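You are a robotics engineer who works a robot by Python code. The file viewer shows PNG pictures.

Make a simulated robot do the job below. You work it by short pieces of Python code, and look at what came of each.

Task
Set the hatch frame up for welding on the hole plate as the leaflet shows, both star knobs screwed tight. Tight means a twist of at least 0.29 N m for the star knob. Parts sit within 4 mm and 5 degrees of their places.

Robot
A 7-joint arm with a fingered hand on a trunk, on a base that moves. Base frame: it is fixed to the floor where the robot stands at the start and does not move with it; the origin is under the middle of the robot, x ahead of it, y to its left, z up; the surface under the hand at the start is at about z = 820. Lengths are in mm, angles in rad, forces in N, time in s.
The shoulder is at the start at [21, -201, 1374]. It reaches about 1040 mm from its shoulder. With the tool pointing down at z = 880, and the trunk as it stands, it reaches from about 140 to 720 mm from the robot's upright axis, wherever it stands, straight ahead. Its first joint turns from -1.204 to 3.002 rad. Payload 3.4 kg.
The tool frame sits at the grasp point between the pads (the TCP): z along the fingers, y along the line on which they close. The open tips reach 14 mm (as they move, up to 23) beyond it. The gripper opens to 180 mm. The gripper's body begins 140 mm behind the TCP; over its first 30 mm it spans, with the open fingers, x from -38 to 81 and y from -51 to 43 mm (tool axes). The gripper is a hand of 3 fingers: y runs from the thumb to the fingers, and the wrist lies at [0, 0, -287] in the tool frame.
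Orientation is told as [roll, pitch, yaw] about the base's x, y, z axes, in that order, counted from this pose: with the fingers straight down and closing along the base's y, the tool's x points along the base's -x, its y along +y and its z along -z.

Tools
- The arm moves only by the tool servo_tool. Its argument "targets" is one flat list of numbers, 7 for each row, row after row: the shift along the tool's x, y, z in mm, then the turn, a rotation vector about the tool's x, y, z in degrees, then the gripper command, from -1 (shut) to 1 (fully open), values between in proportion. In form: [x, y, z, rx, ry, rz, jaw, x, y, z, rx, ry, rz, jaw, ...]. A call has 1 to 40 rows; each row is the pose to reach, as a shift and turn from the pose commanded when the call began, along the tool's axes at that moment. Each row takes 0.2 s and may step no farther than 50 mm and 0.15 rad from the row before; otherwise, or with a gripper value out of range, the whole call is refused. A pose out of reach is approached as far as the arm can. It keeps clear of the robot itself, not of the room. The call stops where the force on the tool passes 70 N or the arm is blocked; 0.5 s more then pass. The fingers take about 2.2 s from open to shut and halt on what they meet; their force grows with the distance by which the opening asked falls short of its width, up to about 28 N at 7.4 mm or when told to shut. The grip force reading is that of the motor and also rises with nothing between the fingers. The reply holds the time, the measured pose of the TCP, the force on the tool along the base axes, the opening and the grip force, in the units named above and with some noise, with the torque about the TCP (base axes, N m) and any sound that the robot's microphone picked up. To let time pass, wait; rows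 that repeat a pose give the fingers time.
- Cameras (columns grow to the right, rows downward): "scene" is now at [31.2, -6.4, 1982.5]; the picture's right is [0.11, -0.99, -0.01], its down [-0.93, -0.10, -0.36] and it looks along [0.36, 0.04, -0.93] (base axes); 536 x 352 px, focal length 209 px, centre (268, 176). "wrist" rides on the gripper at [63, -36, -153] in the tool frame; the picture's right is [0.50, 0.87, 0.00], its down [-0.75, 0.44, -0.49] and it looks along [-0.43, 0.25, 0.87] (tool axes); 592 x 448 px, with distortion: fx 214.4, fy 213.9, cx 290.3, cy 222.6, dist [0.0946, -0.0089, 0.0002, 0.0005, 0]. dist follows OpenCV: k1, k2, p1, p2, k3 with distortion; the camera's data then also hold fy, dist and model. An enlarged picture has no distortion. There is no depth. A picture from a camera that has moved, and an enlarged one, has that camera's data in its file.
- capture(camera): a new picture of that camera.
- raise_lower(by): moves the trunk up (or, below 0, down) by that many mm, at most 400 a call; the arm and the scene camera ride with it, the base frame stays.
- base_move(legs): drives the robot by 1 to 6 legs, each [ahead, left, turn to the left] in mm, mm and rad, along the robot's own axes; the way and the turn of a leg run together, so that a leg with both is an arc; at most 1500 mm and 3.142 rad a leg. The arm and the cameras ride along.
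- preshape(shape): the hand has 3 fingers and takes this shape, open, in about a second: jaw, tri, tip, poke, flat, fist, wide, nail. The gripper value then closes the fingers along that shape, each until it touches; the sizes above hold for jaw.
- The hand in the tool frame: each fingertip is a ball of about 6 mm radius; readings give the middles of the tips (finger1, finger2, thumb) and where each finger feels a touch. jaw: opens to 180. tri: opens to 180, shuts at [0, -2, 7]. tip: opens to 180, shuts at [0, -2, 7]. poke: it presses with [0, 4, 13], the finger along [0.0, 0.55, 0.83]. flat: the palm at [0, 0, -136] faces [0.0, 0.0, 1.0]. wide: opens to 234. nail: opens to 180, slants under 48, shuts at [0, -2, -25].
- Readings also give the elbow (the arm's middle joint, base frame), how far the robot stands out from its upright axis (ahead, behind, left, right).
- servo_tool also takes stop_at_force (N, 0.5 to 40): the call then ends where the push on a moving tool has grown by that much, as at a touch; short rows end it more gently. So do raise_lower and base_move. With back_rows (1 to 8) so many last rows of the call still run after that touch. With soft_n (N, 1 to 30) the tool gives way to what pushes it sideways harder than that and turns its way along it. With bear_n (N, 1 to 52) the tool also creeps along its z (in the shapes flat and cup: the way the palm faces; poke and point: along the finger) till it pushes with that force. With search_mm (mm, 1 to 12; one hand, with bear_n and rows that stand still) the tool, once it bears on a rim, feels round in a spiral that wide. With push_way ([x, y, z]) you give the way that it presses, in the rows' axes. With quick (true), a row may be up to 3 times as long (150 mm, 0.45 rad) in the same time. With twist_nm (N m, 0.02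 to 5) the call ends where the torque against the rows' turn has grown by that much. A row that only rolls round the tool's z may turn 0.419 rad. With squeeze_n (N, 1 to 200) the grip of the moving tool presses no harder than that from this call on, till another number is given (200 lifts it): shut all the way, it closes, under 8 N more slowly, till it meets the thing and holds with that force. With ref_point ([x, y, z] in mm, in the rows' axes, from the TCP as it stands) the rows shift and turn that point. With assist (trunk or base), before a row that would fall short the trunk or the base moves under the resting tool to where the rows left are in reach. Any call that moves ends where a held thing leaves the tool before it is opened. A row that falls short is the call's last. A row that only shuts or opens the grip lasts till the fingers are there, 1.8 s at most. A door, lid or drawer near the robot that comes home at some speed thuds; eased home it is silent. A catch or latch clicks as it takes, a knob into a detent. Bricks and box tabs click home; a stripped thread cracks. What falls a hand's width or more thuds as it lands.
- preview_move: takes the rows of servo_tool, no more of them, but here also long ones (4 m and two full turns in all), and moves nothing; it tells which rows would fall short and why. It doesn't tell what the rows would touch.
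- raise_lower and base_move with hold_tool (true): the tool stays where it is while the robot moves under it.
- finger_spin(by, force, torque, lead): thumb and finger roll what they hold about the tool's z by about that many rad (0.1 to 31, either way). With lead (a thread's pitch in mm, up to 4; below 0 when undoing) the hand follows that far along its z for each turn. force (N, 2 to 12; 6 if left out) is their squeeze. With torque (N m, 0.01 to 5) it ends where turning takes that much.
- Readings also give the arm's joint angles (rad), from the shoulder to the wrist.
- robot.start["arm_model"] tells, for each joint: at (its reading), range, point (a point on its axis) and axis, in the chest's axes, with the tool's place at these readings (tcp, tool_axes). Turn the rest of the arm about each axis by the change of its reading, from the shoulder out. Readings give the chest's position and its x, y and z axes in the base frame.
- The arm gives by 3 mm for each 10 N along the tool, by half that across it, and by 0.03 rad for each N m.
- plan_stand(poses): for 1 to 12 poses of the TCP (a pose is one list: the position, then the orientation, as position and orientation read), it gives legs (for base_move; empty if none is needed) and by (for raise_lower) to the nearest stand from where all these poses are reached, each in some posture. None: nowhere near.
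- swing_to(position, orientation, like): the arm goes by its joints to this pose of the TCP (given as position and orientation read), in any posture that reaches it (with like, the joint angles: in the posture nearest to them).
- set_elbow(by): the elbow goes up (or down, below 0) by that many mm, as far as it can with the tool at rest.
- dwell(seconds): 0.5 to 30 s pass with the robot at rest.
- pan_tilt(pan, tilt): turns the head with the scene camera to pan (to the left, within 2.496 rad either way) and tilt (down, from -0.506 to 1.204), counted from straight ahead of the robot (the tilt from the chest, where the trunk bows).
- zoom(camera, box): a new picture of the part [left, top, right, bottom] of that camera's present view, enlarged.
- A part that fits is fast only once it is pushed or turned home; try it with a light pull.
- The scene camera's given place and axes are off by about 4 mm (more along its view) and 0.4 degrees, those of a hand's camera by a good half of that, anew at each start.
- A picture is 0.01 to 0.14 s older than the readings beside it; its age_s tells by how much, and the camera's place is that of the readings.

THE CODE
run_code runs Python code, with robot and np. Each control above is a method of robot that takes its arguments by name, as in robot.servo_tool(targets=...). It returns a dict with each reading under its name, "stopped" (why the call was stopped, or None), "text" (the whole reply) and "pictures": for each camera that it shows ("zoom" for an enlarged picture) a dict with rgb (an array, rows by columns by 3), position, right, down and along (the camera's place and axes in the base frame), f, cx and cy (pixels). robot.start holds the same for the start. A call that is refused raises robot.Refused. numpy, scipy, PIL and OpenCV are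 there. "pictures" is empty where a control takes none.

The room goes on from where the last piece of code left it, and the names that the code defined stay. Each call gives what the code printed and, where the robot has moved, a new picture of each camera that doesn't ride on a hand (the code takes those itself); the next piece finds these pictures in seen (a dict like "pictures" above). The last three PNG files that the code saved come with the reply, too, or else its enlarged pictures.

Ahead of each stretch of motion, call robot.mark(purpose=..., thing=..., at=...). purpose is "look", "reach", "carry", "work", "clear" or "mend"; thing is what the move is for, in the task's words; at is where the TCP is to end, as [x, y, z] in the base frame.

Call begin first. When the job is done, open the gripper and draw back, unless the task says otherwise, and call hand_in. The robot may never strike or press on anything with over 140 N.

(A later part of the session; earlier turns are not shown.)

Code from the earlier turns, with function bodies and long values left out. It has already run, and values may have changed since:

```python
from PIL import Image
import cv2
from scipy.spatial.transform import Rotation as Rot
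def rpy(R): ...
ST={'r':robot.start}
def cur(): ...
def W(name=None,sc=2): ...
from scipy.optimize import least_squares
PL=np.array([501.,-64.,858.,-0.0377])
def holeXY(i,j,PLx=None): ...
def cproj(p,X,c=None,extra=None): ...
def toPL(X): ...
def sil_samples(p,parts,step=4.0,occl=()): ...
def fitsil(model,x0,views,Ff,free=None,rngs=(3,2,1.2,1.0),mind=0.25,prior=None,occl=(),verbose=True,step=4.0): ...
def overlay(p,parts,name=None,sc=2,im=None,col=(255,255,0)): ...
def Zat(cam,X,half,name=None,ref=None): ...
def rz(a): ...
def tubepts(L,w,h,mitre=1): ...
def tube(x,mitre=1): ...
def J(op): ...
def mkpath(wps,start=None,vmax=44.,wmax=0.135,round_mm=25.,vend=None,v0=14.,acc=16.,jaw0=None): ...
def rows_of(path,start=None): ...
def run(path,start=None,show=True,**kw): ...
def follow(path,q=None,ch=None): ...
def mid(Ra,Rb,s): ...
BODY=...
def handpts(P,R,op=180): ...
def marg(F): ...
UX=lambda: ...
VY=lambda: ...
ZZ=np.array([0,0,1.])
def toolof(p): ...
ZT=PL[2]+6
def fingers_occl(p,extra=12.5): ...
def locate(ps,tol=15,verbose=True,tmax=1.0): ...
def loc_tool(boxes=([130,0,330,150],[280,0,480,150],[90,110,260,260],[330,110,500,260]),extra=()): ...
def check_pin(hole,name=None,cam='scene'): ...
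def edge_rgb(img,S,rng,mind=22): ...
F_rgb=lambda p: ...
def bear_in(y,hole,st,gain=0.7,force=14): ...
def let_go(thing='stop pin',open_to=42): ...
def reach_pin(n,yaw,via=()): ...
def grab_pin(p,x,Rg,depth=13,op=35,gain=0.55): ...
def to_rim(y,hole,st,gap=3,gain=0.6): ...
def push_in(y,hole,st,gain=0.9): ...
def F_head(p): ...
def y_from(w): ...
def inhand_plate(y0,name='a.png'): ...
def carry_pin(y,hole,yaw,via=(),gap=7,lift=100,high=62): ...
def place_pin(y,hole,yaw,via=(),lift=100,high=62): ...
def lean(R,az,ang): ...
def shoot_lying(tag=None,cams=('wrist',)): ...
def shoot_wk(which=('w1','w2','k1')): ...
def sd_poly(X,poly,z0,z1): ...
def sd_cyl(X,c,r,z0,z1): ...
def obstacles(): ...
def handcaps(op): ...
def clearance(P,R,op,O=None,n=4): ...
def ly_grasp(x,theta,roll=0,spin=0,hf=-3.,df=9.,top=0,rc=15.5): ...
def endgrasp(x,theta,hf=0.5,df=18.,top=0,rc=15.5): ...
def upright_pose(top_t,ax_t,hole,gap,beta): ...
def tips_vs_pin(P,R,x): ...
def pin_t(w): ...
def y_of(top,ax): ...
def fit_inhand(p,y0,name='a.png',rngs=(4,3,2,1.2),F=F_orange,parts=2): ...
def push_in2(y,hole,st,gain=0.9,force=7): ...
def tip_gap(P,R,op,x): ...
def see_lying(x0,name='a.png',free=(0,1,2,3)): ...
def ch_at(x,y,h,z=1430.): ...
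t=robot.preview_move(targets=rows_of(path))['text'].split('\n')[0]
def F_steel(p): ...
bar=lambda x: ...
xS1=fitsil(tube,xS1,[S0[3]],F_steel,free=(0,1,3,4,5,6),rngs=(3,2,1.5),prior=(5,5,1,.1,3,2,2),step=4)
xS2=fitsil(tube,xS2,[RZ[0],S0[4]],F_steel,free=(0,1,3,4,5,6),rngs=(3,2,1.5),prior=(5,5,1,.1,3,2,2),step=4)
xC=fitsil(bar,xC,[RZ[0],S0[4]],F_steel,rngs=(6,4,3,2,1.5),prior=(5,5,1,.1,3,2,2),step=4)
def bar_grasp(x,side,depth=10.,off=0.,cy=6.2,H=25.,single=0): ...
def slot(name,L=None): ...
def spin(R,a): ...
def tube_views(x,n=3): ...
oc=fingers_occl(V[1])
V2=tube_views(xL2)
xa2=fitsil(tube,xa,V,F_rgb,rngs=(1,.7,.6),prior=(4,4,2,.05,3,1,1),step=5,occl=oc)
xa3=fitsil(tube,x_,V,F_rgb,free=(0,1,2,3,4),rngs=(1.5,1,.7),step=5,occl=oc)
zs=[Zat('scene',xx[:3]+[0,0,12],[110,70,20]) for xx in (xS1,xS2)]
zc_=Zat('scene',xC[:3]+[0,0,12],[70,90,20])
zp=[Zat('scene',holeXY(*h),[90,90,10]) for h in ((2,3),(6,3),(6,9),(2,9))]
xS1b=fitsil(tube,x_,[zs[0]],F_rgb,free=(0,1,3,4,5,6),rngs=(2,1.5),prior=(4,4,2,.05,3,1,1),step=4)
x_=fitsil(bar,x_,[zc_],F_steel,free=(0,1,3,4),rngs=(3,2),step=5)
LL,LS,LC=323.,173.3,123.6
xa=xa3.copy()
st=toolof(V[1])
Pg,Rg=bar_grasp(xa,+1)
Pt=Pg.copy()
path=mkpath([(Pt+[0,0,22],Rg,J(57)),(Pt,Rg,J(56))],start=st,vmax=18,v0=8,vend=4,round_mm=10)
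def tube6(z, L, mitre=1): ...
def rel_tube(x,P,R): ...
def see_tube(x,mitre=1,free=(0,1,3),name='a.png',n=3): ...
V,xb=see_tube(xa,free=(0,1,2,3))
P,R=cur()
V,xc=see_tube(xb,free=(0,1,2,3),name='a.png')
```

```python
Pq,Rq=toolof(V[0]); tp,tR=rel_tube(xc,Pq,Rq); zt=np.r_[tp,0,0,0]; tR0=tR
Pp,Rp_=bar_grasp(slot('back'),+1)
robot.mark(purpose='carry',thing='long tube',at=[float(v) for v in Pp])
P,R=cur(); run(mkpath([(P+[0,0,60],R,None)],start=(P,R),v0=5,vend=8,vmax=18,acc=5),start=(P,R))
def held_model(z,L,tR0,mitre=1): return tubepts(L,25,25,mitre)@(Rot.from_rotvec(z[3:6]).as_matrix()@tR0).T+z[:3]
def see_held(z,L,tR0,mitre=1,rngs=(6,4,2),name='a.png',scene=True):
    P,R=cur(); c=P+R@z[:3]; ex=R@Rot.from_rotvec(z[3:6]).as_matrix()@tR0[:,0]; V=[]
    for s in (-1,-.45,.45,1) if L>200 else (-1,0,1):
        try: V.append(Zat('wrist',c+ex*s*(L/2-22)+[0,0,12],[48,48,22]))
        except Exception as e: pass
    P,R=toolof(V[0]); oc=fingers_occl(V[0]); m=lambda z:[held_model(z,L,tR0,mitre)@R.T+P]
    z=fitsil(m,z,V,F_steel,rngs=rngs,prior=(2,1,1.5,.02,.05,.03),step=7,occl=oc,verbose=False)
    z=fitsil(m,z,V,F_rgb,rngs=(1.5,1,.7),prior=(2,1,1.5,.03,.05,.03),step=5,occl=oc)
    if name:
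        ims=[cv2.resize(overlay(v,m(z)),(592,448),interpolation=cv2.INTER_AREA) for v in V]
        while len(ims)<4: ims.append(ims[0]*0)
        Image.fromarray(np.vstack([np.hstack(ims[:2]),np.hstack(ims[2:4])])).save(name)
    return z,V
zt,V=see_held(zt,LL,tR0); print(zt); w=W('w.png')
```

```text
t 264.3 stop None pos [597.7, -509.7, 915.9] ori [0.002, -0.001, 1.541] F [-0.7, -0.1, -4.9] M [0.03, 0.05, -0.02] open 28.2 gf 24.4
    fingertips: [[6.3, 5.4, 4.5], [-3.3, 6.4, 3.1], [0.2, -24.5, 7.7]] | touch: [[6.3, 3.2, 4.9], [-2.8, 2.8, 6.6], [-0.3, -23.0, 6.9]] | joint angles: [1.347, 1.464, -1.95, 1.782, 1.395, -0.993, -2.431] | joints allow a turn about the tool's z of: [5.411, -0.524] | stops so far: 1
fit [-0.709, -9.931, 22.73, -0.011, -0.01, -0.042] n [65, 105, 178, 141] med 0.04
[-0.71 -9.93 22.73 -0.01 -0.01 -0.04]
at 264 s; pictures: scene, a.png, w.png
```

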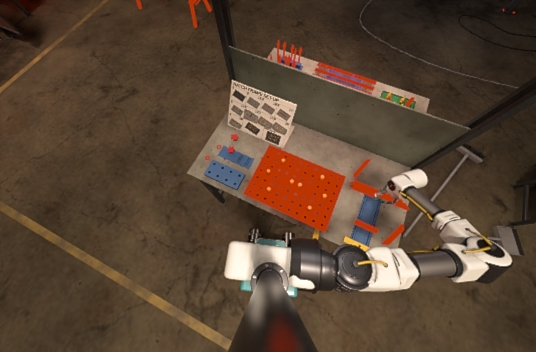

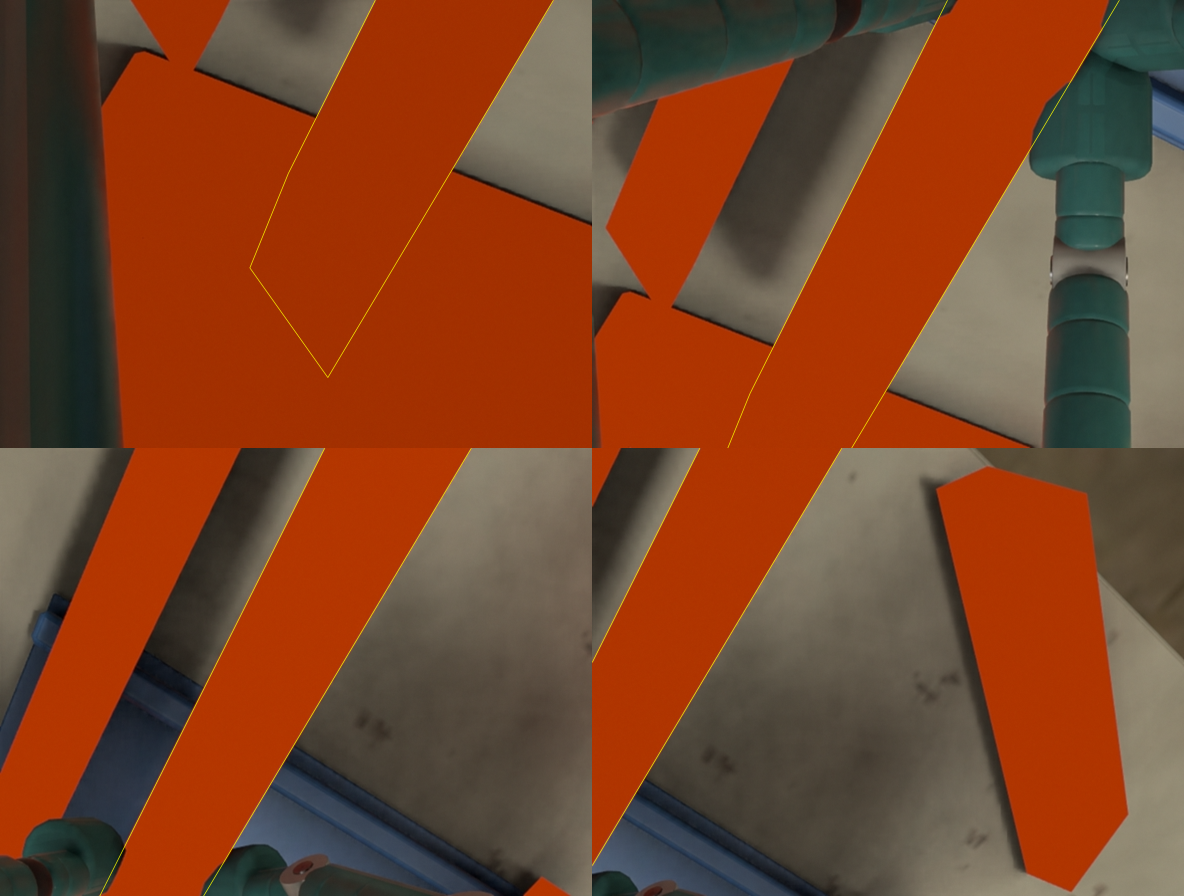

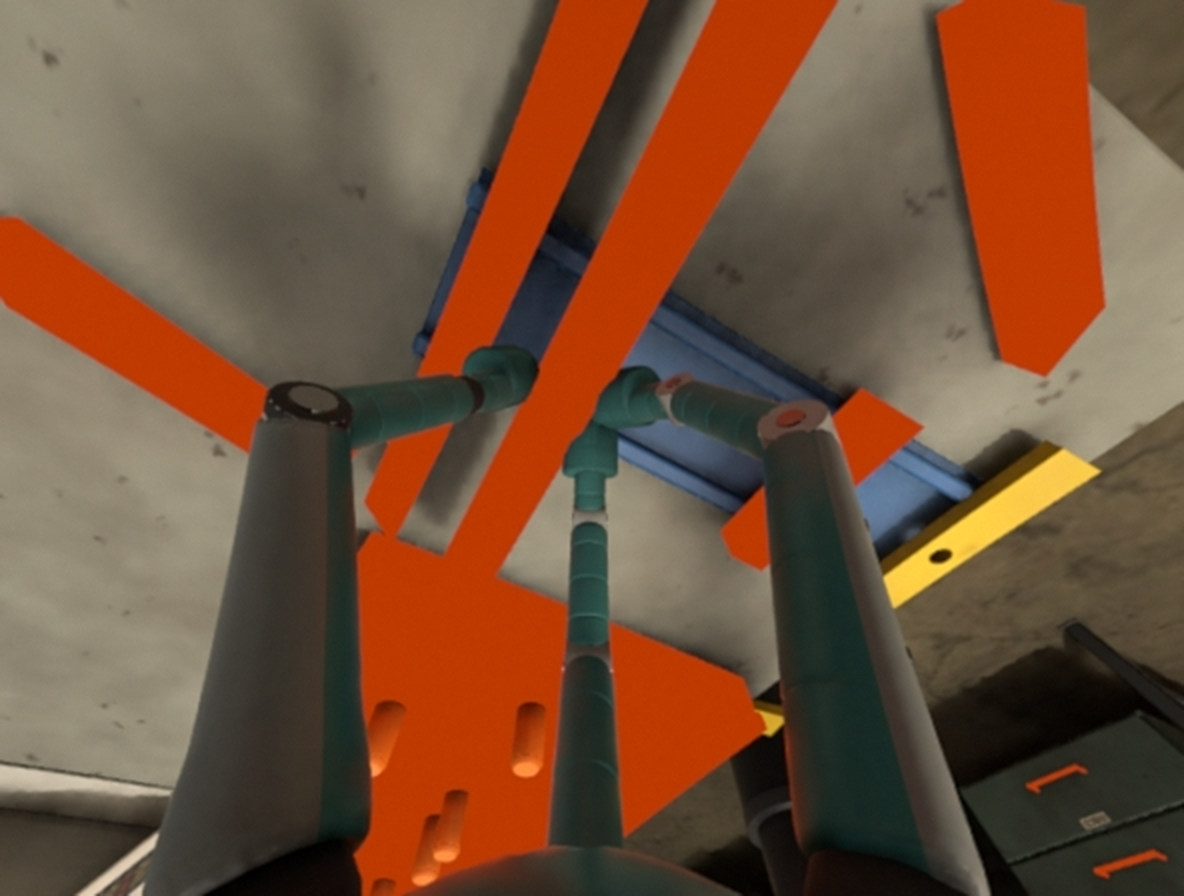

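```python
def tool_for(z,tR0,target,dz=0,du=0,dv=0):
    """tool pose that puts the held part at target (x,y,z,yaw), shifted"""
    Rt=Rot.from_rotvec(z[3:6]).as_matrix()@tR0; R=rz(target[3])@Rt.T
    return target[:3]+UX()*du+VY()*dv+ZZ*dz-R@z[:3],R
def part_pose(z,tR0,P,R):
    Rw=R@Rot.from_rotvec(z[3:6]).as_matrix()@tR0; return P+R@z[:3],Rw
def report(z,tR0,P,R,target):
    c,Rw=part_pose(z,tR0,P,R); e=Rot.from_matrix(rz(target[3]).T@Rw).as_rotvec()
    d=toPL(c)-toPL(target[:3]); print('part - place: u,v,z',d.round(2),'roll,pitch,yaw',e.round(4).tolist()); return d,e
tg=slot('back'); Ph,Rh=tool_for(zt,tR0,tg,dz=60,du=-5); print(Ph,rpy(Rh))
P0,Rr=cur()
path=mkpath([(P0+[0,0,42],Rr,None),(np.array([585,-365,966]),spin(Rr,-1.0),None),(np.array([575,-215,966]),spin(Rr,-2.15),None),(Ph+[0,-25,16],spin(Rh,0.08),None),(Ph,Rh,None)],round_mm=40,v0=9,vend=4,acc=12)
F=follow(path); print(len(path),marg(F).round(2),F[:,7].max().round(2))
t=robot.preview_move(targets=rows_of(path))['text'].split('\n')[0]; assert 'short' not in t,t
run(path+[path[-1]])
zt2,V=see_held(zt,LL,tR0); w=W('w.png')
st,ws=loc_tool(); report(zt2,tR0,*st,tg)
```

```text
[579.26 -58.46 944.62] [-0.01  0.01 -1.64]
29 [1.65 1.06 0.68 0.43 1.44 0.55 0.54] 0.0
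Traceback (most recent call last):
  File "code128", line 14, in <module>
    t=robot.preview_move(targets=rows_of(path))['text'].split('\n')[0]; assert 'short' not in t,t
                                                                               ^^^^^^^^^^^^^^^^
AssertionError: would fall short: row 28, 29 (row 28: joint 3, 7 at its end (1 is at the shoulder); short by 3.0 mm and 1.536 rad; another posture of the arm reaches the last pose; with assist the robot looks for a place from which the rows are in reach)
at 264 s; pictures: scene
```

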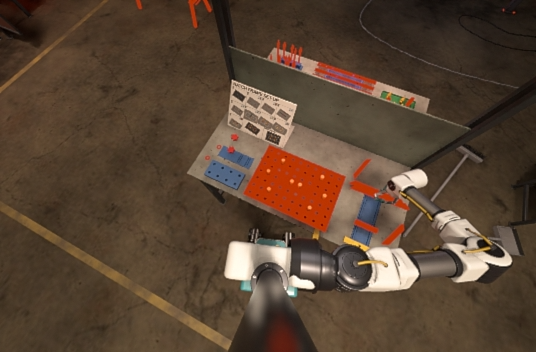

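```python
def rows_of(path,start=None):
    P0,Rs=cur() if start is None else start; T=[]; last=np.zeros(3)
    for P,R,j in path:
        rv=Rot.from_matrix(Rs.T@R).as_rotvec(); n=np.linalg.norm(rv)
        if n>1.5:
            alt=rv/n*(n-2*np.pi)
            if np.linalg.norm(alt-last)<np.linalg.norm(rv-last): rv=alt
        last=rv; T+=list(Rs.T@(P-P0))+list(np.degrees(rv))+[float(np.clip(j,-1,1))]
    return [round(float(t),4) for t in T]
print(np.array(rows_of(path)).reshape(-1,7)[-4:].round(1))
t=robot.preview_move(targets=rows_of(path))['text'].split('\n')[0]; print(t); assert 'short' not in t,t
run(path+[path[-1]])
zt2,V=see_held(zt,LL,tR0); w=W('w.png')
st,ws=loc_tool(); report(zt2,tR0,*st,tg)
```

```text
[[-421.4   31.3  -42.8   -0.6    0.7  175.2   -1. ]
 [-434.3   31.5  -37.4   -0.6    0.7  178.7   -1. ]
 [-444.8   31.8  -31.6   -0.7    0.7  180.9   -1. ]
 [-450.5   31.9  -28.2   -0.7    0.7  182.1   -1. ]]
every row is in reach
t 270.7 stop None pos [577.8, -57.4, 943.7] ori [-0.006, 0.006, -1.638] F [0.5, -0.5, -4.6] M [0.04, -0.04, -0.01] open 29.0 gf 24.1
    fingertips: [[7.1, 5.1, 4.0], [-3.3, 6.4, 3.1], [-0.6, -25.6, 6.2]] | touch: [[6.2, 2.4, 5.8], [-3.2, 3.4, 6.6], [0.4, -23.2, 6.2]] | joint angles: [1.278, 0.709, -1.751, 1.908, 1.229, -1.3, 1.637] | joints allow a turn about the tool's z of: [1.396, -4.712] | stops so far: 1
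fit [12.912, -13.348, 27.643, 0.159, -0.135, -0.023] n [68, 29, 50, 43] med 0.04
located by 15 holes: shift [ 0.76 -0.27  0.95] turn [ 0.   0.3 -0.1] mrad; rms 0.07
part - place: u,v,z [-8.74 14.94 55.05] roll,pitch,yaw [0.168, 0.1233, -0.0182]
at 271 s; pictures: scene, a.png, w.png
```

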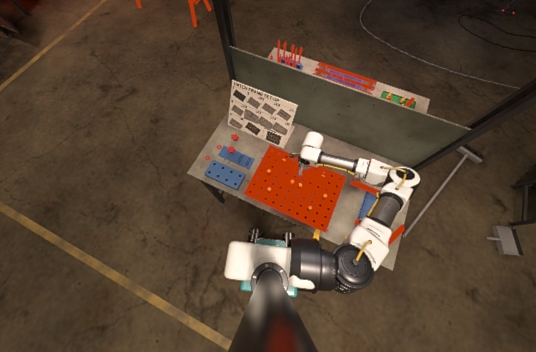

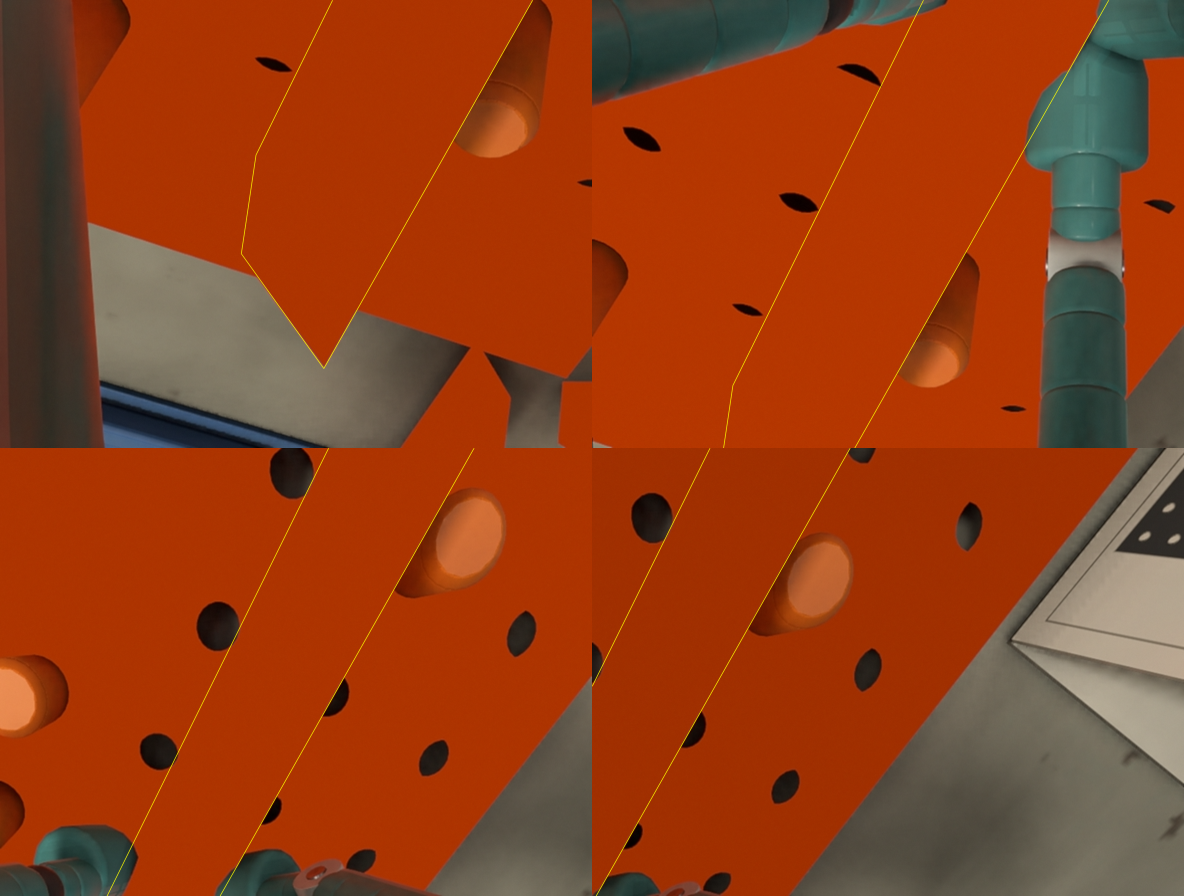

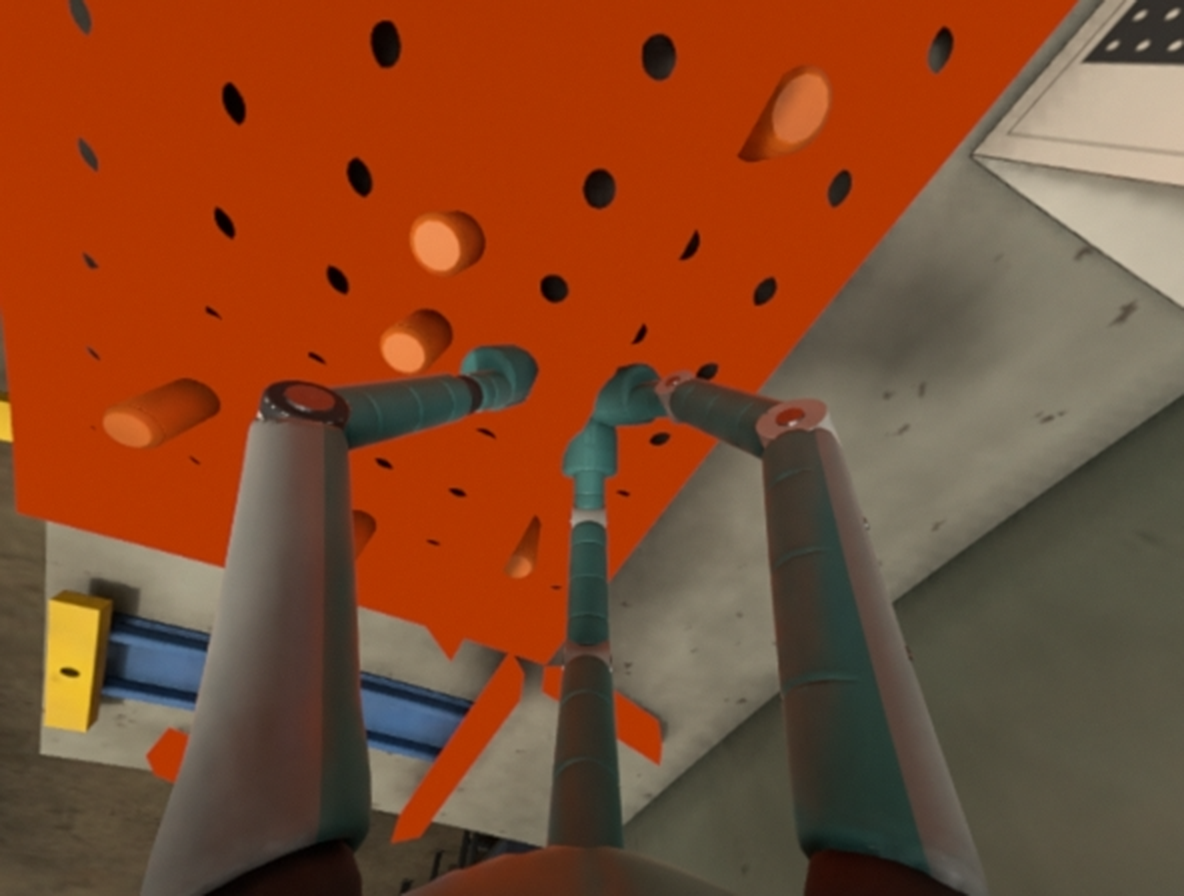

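```python
def steel_mask(p):
    im=cv2.GaussianBlur(p['rgb'].astype(np.float32),(0,0),1.0); r=im[...,0]+1
    m0=(im[...,2]/r<0.06)&(np.abs(im[...,1]/r-0.28)<0.05)&(r>110)
    if m0.sum()<200: return m0
    g0=np.median((im[...,1]/r)[m0]); r0=np.median(r[m0])
    return m0&(np.abs(im[...,1]/r-g0)<0.022)&(np.abs(r/r0-1)<0.13)
def fit2(model,x0,views,prior,rngs=(3,1.5,.8),occl=None,step=3,verbose=True,mean=None,inside=steel_mask,sig=0.15):
    x=np.array(x0,float); prior=np.array(prior,float); free=np.nonzero(prior>0)[0]; mean=x.copy() if mean is None else np.array(mean,float)
    Ms=[inside(p) for p in views]; Is=[p['rgb'].astype(float) for p in views]
    for rg in rngs:
        obs=[]; parts=model(x)
        for p,M,I in zip(views,Ms,Is):
            S=sil_samples(p,parts,step,(occl or {}).get(p['cam'],()))
            if not len(S): continue
            H_,W_=M.shape; S=S[(S[:,6]>2)&(S[:,7]>2)&(S[:,6]<W_-2)&(S[:,7]<H_-2)]
            if not len(S): continue
            X=np.array([parts[int(k)][int(a)]*(1-t)+parts[int(k)][int(b)]*t for k,a,b,t in S[:,:4]]); ppm=p['f']/np.median((X-p['position'])@p['along'])
            off,ok=edge_rgb(I,S,max(2.5,round(rg*ppm)),20); T=S[:,6:8]+S[:,4:6]*off[:,None]
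            smp=lambda Q:M[np.clip(Q[:,1].astype(int),0,H_-1),np.clip(Q[:,0].astype(int),0,W_-1)]
            ok&=smp(T-S[:,4:6]*4.5)&smp(T-S[:,4:6]*7)&~smp(T+S[:,4:6]*2.5)
            if ok.any(): obs.append((p,S[ok],T[ok],ppm))
        def data(xx):
            parts=model(xx); R=[]
            for p,S,T,ppm in obs:
                q=np.zeros((len(S),2))
                for k,P in enumerate(parts):
                    m=S[:,0]==k
                    if m.any(): a=cproj(p,P[S[m,1].astype(int)]); b=cproj(p,P[S[m,2].astype(int)]); q[m]=a+(b-a)*S[m,3:4]
                R.append(((q-T)*S[:,4:6]).sum(1)/ppm)
            return np.concatenate(R) if R else np.zeros(0)
        sc=max(rg/4,0.15); wts=np.concatenate([np.full(len(o[1]),1/np.sqrt(1+len(o[1])/12)) for o in obs]) if obs else np.zeros(0)
        def res(yy):
            xx=x.copy(); xx[free]=yy; d=data(xx); d=np.sign(d)*sc*np.sqrt(np.log1p((d/sc)**2))
            return np.r_[d*wts/sig,(yy-mean[free])/prior[free]]
        s=least_squares(res,x[free],x_scale=prior[free]); x[free]=s.x
    d=data(x); sd=np.zeros(len(x)); sd[free]=np.sqrt(np.diag(np.linalg.inv(s.jac.T@s.jac)))
    if verbose: print('fit2',x.round(3).tolist(),'sd',sd.round(3).tolist(),'n',[len(o[1]) for o in obs],'med',round(float(np.median(np.abs(d))),2) if len(d) else None)
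    FIT['obs']=obs; return x
FIT={}
def sheet(V,parts,name,cols=2,size=(592,448)):
    ims=[]
    for v in V:
        im=overlay(v,parts)
        for p,S,T,ppm in FIT.get('obs',[]):
            if p is v:
                for t in T: cv2.circle(im,(int(t[0]*2),int(t[1]*2)),3,(0,255,255),-1)
        ims.append(cv2.resize(im,size,interpolation=cv2.INTER_AREA))
    while len(ims)%cols: ims.append(ims[0]*0)
    Image.fromarray(np.vstack([np.hstack(ims[i:i+cols]) for i in range(0,len(ims),cols)])).save(name)
def scene_views(Xs,half=(60,60,25)):
    out=[Zat('scene',X,list(half)) for X in Xs]
    zp=[Zat('scene',holeXY(*h),[80,80,10]) for h in ((1,2),(7,2),(7,9),(1,9),(7,5))]; locate(zp+out,verbose=False); return out
def held_on_plate(z,L,tR0,mitre=1,prior=(1,1,.5,.015,.03,.03),rngs=(3,1.5,.8),name='a.png',mean=None,scene=True):
    P,R=cur(); c,Rw=part_pose(z,tR0,P,R); ex=Rw[:,0]; V=[]
    for s in (-1,-.45,.45,.8) if L>200 else (-1,0,1):
        try: V.append(Zat('wrist',c+ex*s*(L/2-22)+[0,0,12],[48,48,22]))
        except Exception as e: pass
    st,ws=loc_tool()
    for v in V: v['ex']=ws[0].get('ex',np.zeros(6))
    P,R=st; oc={'wrist':fingers_occl(V[0])}; hp=handpts(P,R,30); oc['scene']=oc['wrist']+[BODY@R.T+P]
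    if scene: V+=scene_views([c+ex*s*(L/2-45)+[0,0,12] for s in (-1,1)])
    m=lambda z:[held_model(z,L,tR0,mitre)@R.T+P]
    z=fit2(m,z,V,prior,rngs,occl=oc,mean=mean)
    if name: sheet(V,m(z),name,cols=2 if len(V)<=4 else 3,size=(592,448) if len(V)<=4 else (480,364))
    return z,st
zt2,st=held_on_plate(zt,LL,tR0); report(zt2,tR0,*st,tg)
```

```text
located by 15 holes: shift [ 0.77 -0.28  0.95] turn [ 0.   0.3 -0.1] mrad; rms 0.07
fit2 [0.359, -10.903, 23.284, 0.026, -0.025, -0.059] sd [0.19, 0.092, 0.173, 0.005, 0.001, 0.0] n [110, 47, 85, 79, 21, 29] med 0.04
part - place: u,v,z [-6.73  2.27 59.3 ] roll,pitch,yaw [0.0329, 0.0156, 0.0171]
at 271 s; pictures: a.png
```

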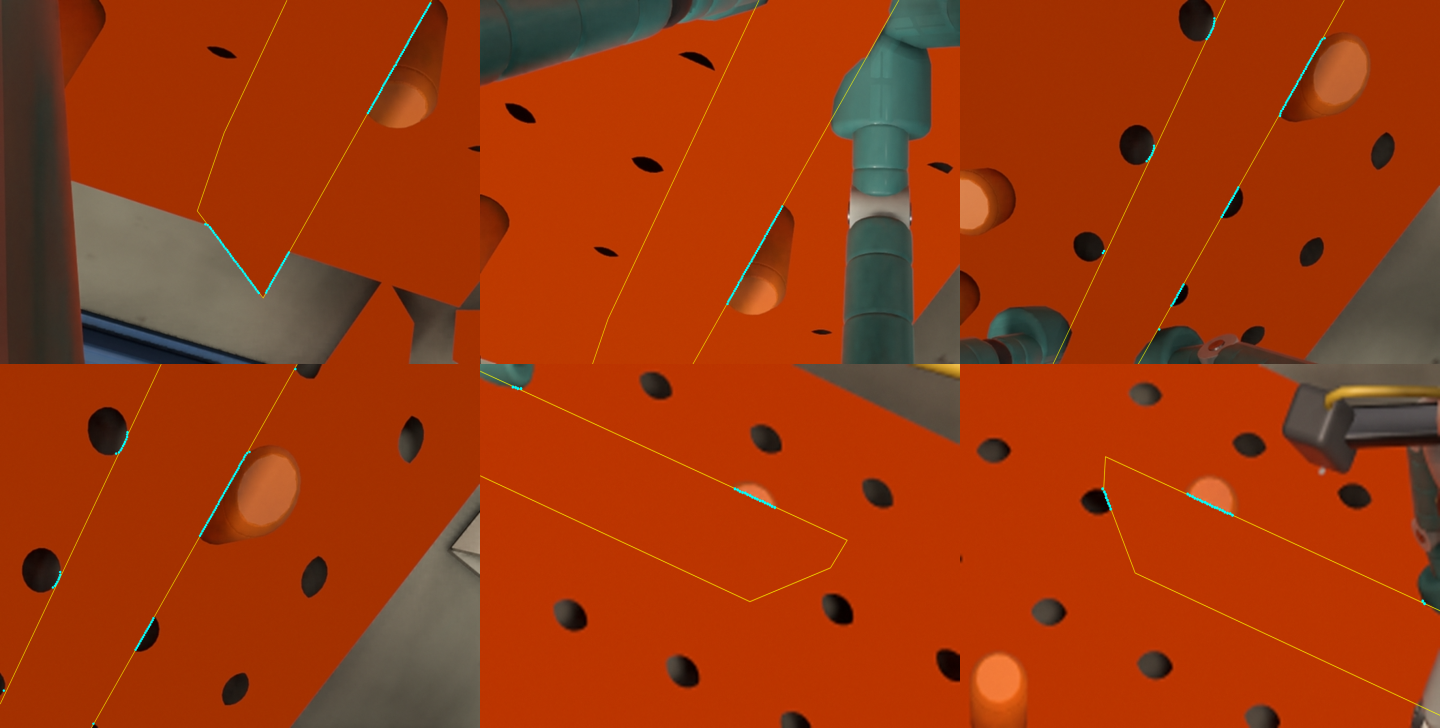

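```python
def goto_part(z,tR0,st,target,dz,du=0,dv=0,gain=0.8,via_dz=None,roll=False,vmax=18,**kw):
    z_=z.copy()
    if not roll: z_[3]*=0.5
    P,R=st; Pt,Rt=tool_for(z_,tR0,target,dz,du,dv); e=P-Pt; e[2]=0; Pt=Pt+(1-gain)*e; h=P[2]-Pt[2]
    wps=([(Pt+ZZ*(h*.6 if via_dz is None else via_dz),Rt,None)] if h>12 else [])+[(Pt,Rt,None)]
    path=mkpath(wps,start=st,vmax=vmax,v0=6,vend=3,round_mm=10)
    return run(path+[path[-1]],start=st,**kw)
goto_part(zt2,tR0,st,tg,dz=6,du=-4)
zt3,st=held_on_plate(zt2,LL,tR0,prior=(.5,.7,.3,.01,.02,.02)); report(zt3,tR0,*st,tg)
```

```text
t 272.0 stop None pos [579.5, -60.1, 891.5] ori [0.017, 0.022, -1.656] F [-0.2, 0.0, -4.7] M [-0.02, -0.03, 0.02] open 29.0 gf 23.9
    fingertips: [[7.1, 5.1, 4.0], [-3.3, 6.4, 3.1], [-0.6, -25.6, 6.2]] | touch: [[5.5, 2.3, 6.0], [-2.6, 2.7, 6.2], [-0.5, -24.0, 5.7]] | joint angles: [1.206, 0.693, -1.792, 1.847, 1.129, -1.211, 1.656] | joints allow a turn about the tool's z of: [1.396, -4.712] | stops so far: 1
located by 8 holes: shift [ 1.34 -0.64 -0.01] turn [-0.2 -0.8  0.3] mrad; rms 0.08
fit2 [0.344, -11.124, 23.343, 0.039, -0.023, -0.061] sd [0.499, 0.212, 0.208, 0.009, 0.003, 0.001] n [32, 26, 55, 54, 44, 33] med 0.04
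part - place: u,v,z [-4.16 -0.95  6.18] roll,pitch,yaw [0.0225, 0.0007, 0.0]
at 272 s; pictures: scene, a.png
```

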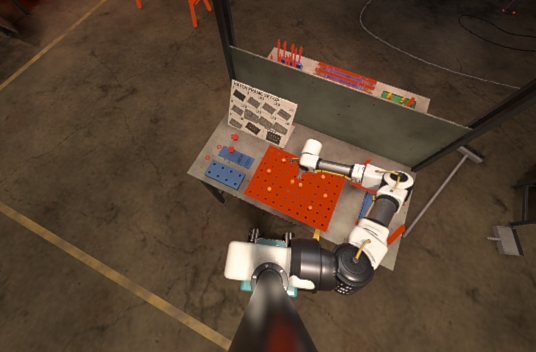

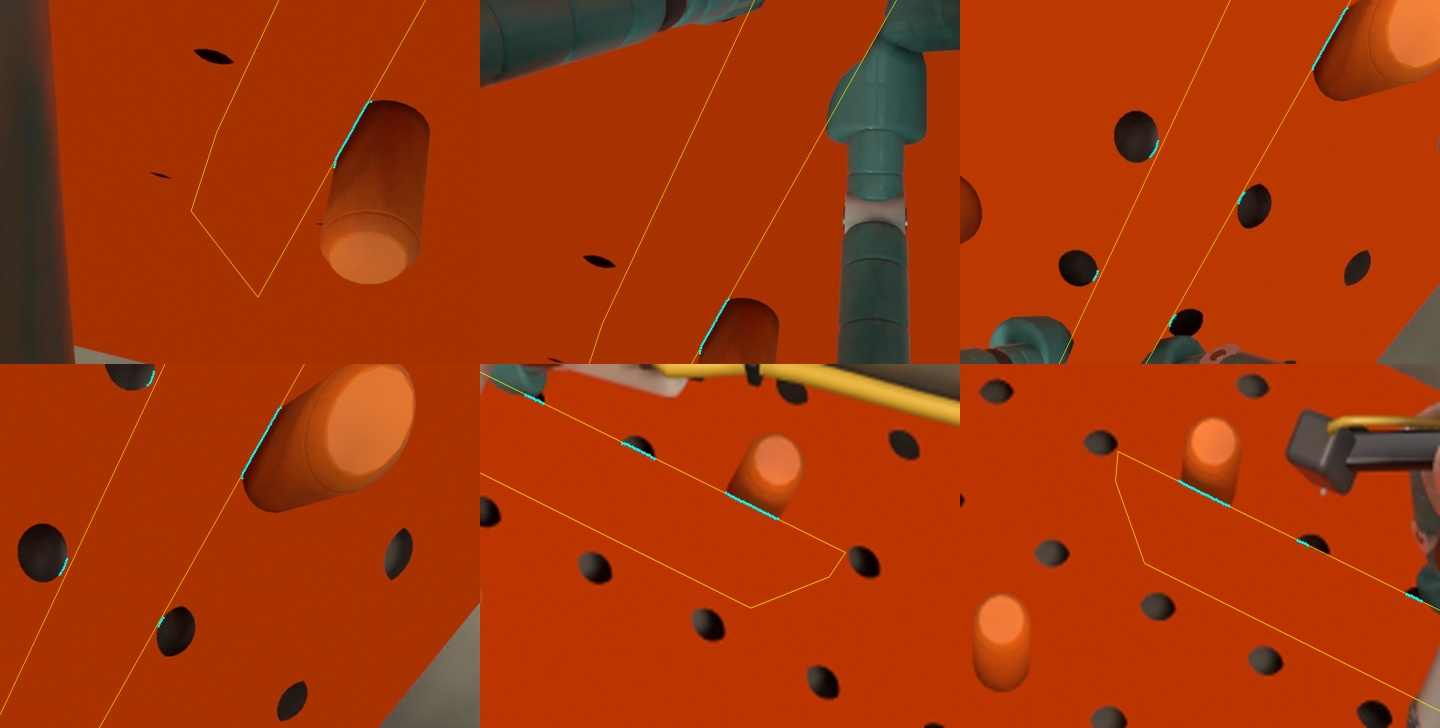

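```python
def land_part(z,tR0,st,target,du=0,dv=0,gain=0.9,push=1.0,force=6):
    z_=z.copy(); P,R=st; c,Rw=part_pose(z,tR0,P,R); d=toPL(c)-toPL(target[:3]); e=Rot.from_matrix(rz(target[3]).T@Rw).as_rotvec()
    Rc=rz(target[3])@Rot.from_rotvec([0,-e[1],-e[2]]).as_matrix()@rz(target[3]).T; Rt=Rc@R
    c1=c+gain*(UX()*(du-d[0])+VY()*(dv-d[1])); pos=lambda h:np.r_[c1[:2],target[2]+h]-Rt@z[:3]
    hs=[h for h in (d[2]*.8,d[2]*.55,d[2]*.3) if h>1.2]+[0.5,-push,-push]
    path=[(pos(h),Rt,-1) for h in hs]; path[0]=((path[0][0]*.65+P*.35),mid(R,Rt,.65),-1)
    return run(path+[path[-1]],start=st,stop_at_force=force+5)
land_part(zt3,tR0,st,tg,du=0.9,push=1.3)
zt4,st=held_on_plate(zt3,LL,tR0,prior=(.5,.7,.5,.01,.02,.02)); report(zt4,tR0,*st,tg)
```

```text
t 273.5 stop None pos [583.9, -60.1, 884.7] ori [0.017, 0.022, -1.656] F [0.2, -0.2, -2.1] M [0.02, 0.01, 0.01] open 29.2 gf 23.6
    mean force: [0.21, -0.14, -2.44] | fingertips: [[7.1, 5.1, 4.0], [-3.3, 6.4, 3.1], [-0.6, -25.6, 6.2]] | touch: [[6.1, 2.6, 4.5], [-3.2, 3.5, 6.3], [-0.1, -23.7, 5.5]] | joint angles: [1.201, 0.679, -1.805, 1.813, 1.131, -1.19, 1.646] | joints allow a turn about the tool's z of: [1.396, -4.712] | stops so far: 1
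located by 8 holes: shift [-0.12  0.22  0.53] turn [0.7 0.1 0.7] mrad; rms 0.15
fit2 [0.351, -10.992, 23.147, 0.038, -0.02, -0.062] sd [0.5, 0.229, 0.254, 0.009, 0.003, 0.001] n [48, 23, 64, 67, 42, 32] med 0.03
part - place: u,v,z [-0.06 -0.14 -0.2 ] roll,pitch,yaw [0.0201, 0.0004, 0.0012]
at 274 s; pictures: scene, a.png
```

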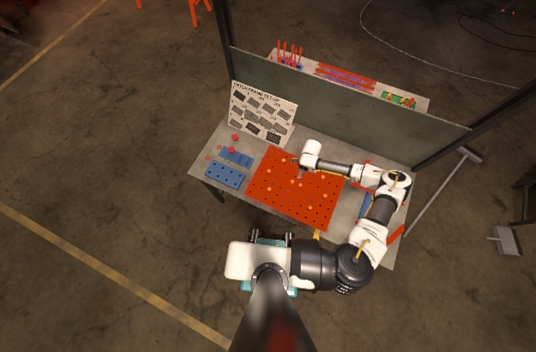

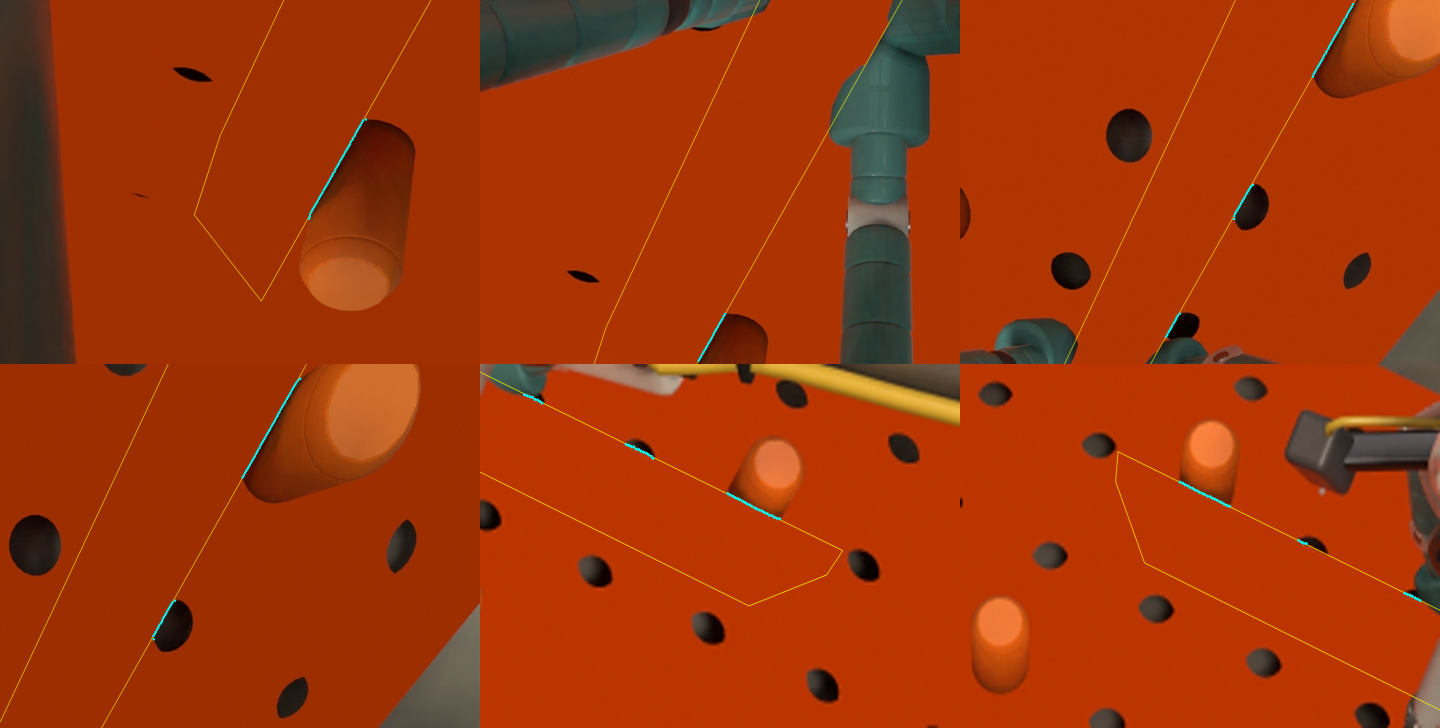

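```python
c,Rw=part_pose(zt4,tR0,*st); xB=np.r_[c[:2],ZT,np.arctan2(Rw[1,0],Rw[0,0]),LL,25,25]
let_go('long tube',open_to=57)
def see_placed(x,mitre=1,name='a.png',prior=(1,1,0,.01,0,0,0),rngs=(3,1.5,.8),others=(),wrist=True):
    ex=rz(x[3])[:,0]; L=x[4]; V=[]; oc={}
    if wrist:
        for s in (-1,-.45,.45,.8) if L>200 else (-1,0,1):
            try: V.append(Zat('wrist',x[:3]+ex*s*(L/2-22)+[0,0,12],[48,48,22]))
            except Exception as e: pass
        st,ws=loc_tool()
        for v in V: v['ex']=ws[0].get('ex',np.zeros(6))
        oc={'wrist':fingers_occl(V[0])}; oc['scene']=oc['wrist']+[BODY@st[1].T+st[0]]
    V+=scene_views([x[:3]+ex*s*(L/2-45)+[0,0,12] for s in (-1,1)])
    for k in ('wrist','scene'): oc[k]=list(oc.get(k,[]))+list(others)
    x=fit2(lambda x:tube(x,mitre),x,V,prior,rngs,occl=oc)
    if name: sheet(V,tube(x,mitre),name,cols=2 if len(V)<=4 else 3,size=(592,448) if len(V)<=4 else (480,364))
    print('on plate: u,v',toPL(x[:3])[:2].round(2),'yaw',round(float(x[3]-PL[3]),4)); return x
xB=see_placed(xB)
```

```text
located by 8 holes: shift [ 1.07  1.23 -0.93] turn [-0.2  0.5 -0.9] mrad; rms 0.16
fit2 [574.476, -58.303, 861.986, 1.541, 323.0, 25.0, 25.0] sd [0.035, 0.973, 0.0, 0.0, 0.0, 0.0, 0.0] n [49, 35, 63, 68, 42, 38] med 0.03
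on plate: u,v [75.38  0.16] yaw 1.5715
at 275 s; pictures: scene, a.png
```

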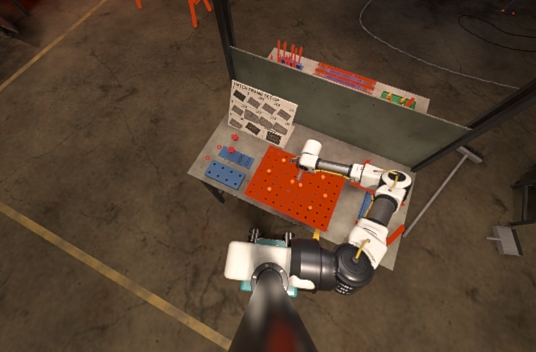

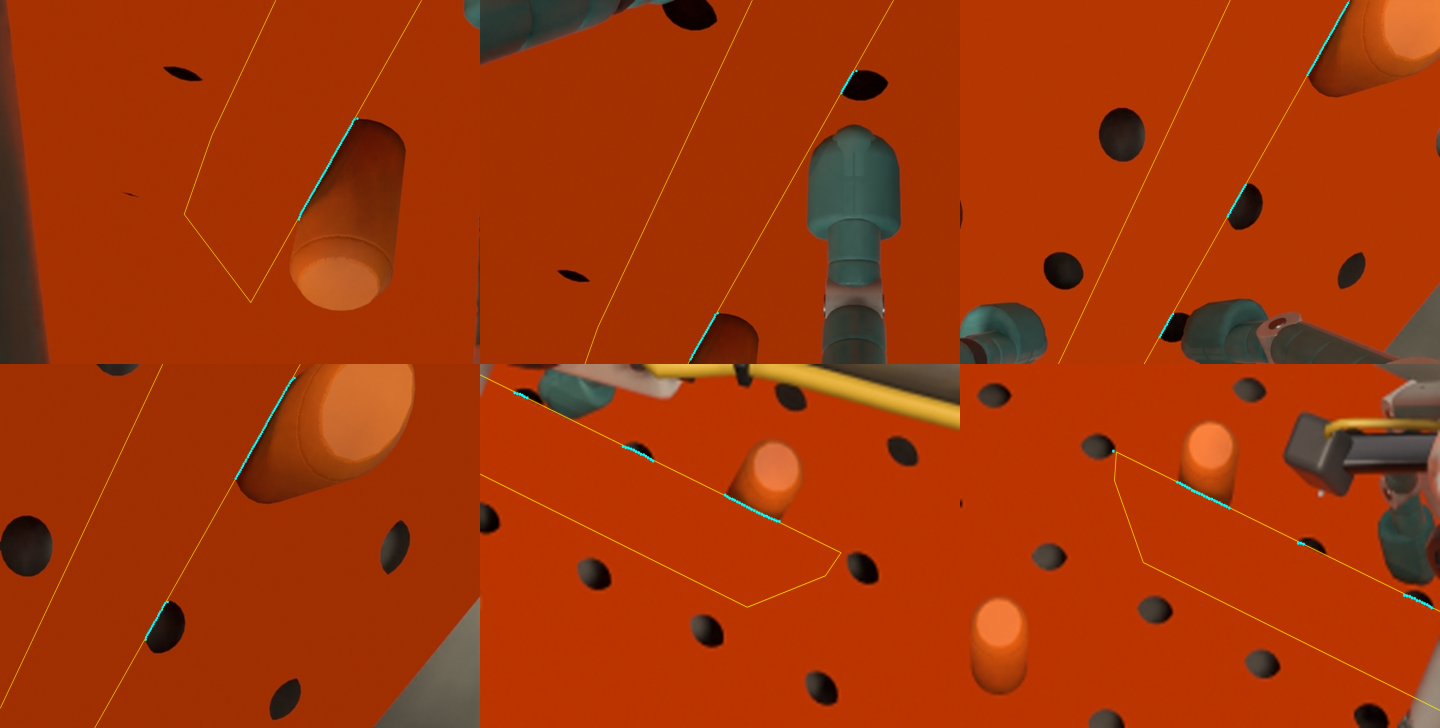

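```python
xL2=np.array([655.6,-511.0,834.3,-1.602,LL,25,25])
Pg,Rg=bar_grasp(xL2,-1); print(Pg,rpy(Rg))
robot.mark(purpose='reach',thing='long tube',at=[float(v) for v in Pg])
P0,Rr=cur()
path=mkpath([(P0+[0,0,62],Rr,None),(np.array([645,-400,945]),Rg,J(58)),(Pg+[0,0,75],Rg,J(58)),(Pg+[0,0,40],Rg,J(58))],round_mm=36,v0=9,vend=5)
F=follow(path); print(len(path),marg(F).round(2),F[:,7].max().round(2),[min(clearance(P,R,57).values()) for P,R,j in path])
t=robot.preview_move(targets=rows_of(path))['text'].split('\n')[0]; assert 'short' not in t,t
run(path); V,xa=see_tube(xL2,free=(0,1,2,3)); w=W('w.png')
```

```text
[ 661.8  -511.19  856.3 ] [ 0.   0.  -1.6]
16 [1.73 1.11 0.79 0.56 1.4  0.72 1.38] 0.0 [24.5, 41.5, 50.4, 34.6, 33.8, 34.7, 51.9, 70.0, 70.2, 75.6, 96.3, 104.6, 99.1, 86.7, 71.8, 63.1]
t 278.9 stop None pos [662.6, -511.1, 895.6] ori [-0.006, 0.001, -1.598] F [-0.8, 0.8, -0.3] M [0.04, 0.01, 0.01] open 57.7 gf 0.0
    fingertips: [[31.2, 17.3, 7.5], [-30.7, 17.1, 7.0], [-0.1, -34.8, 6.5]] | joint angles: [1.237, 1.293, -1.812, 1.506, 1.501, -1.011, 0.578] | joints allow a turn about the tool's z of: [2.443, -3.491] | stops so far: 1
fit [655.37, -509.754, 833.641, -1.603, 323.0, 25.0, 25.0] n [178, 189, 170] med 0.03
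tips along, across, up [[-30.9, 24.4, 53.7], [31.0, 24.4, 54.2], [0.6, -27.6, 55.0]]
at 279 s; pictures: scene, a.png, w.png
```

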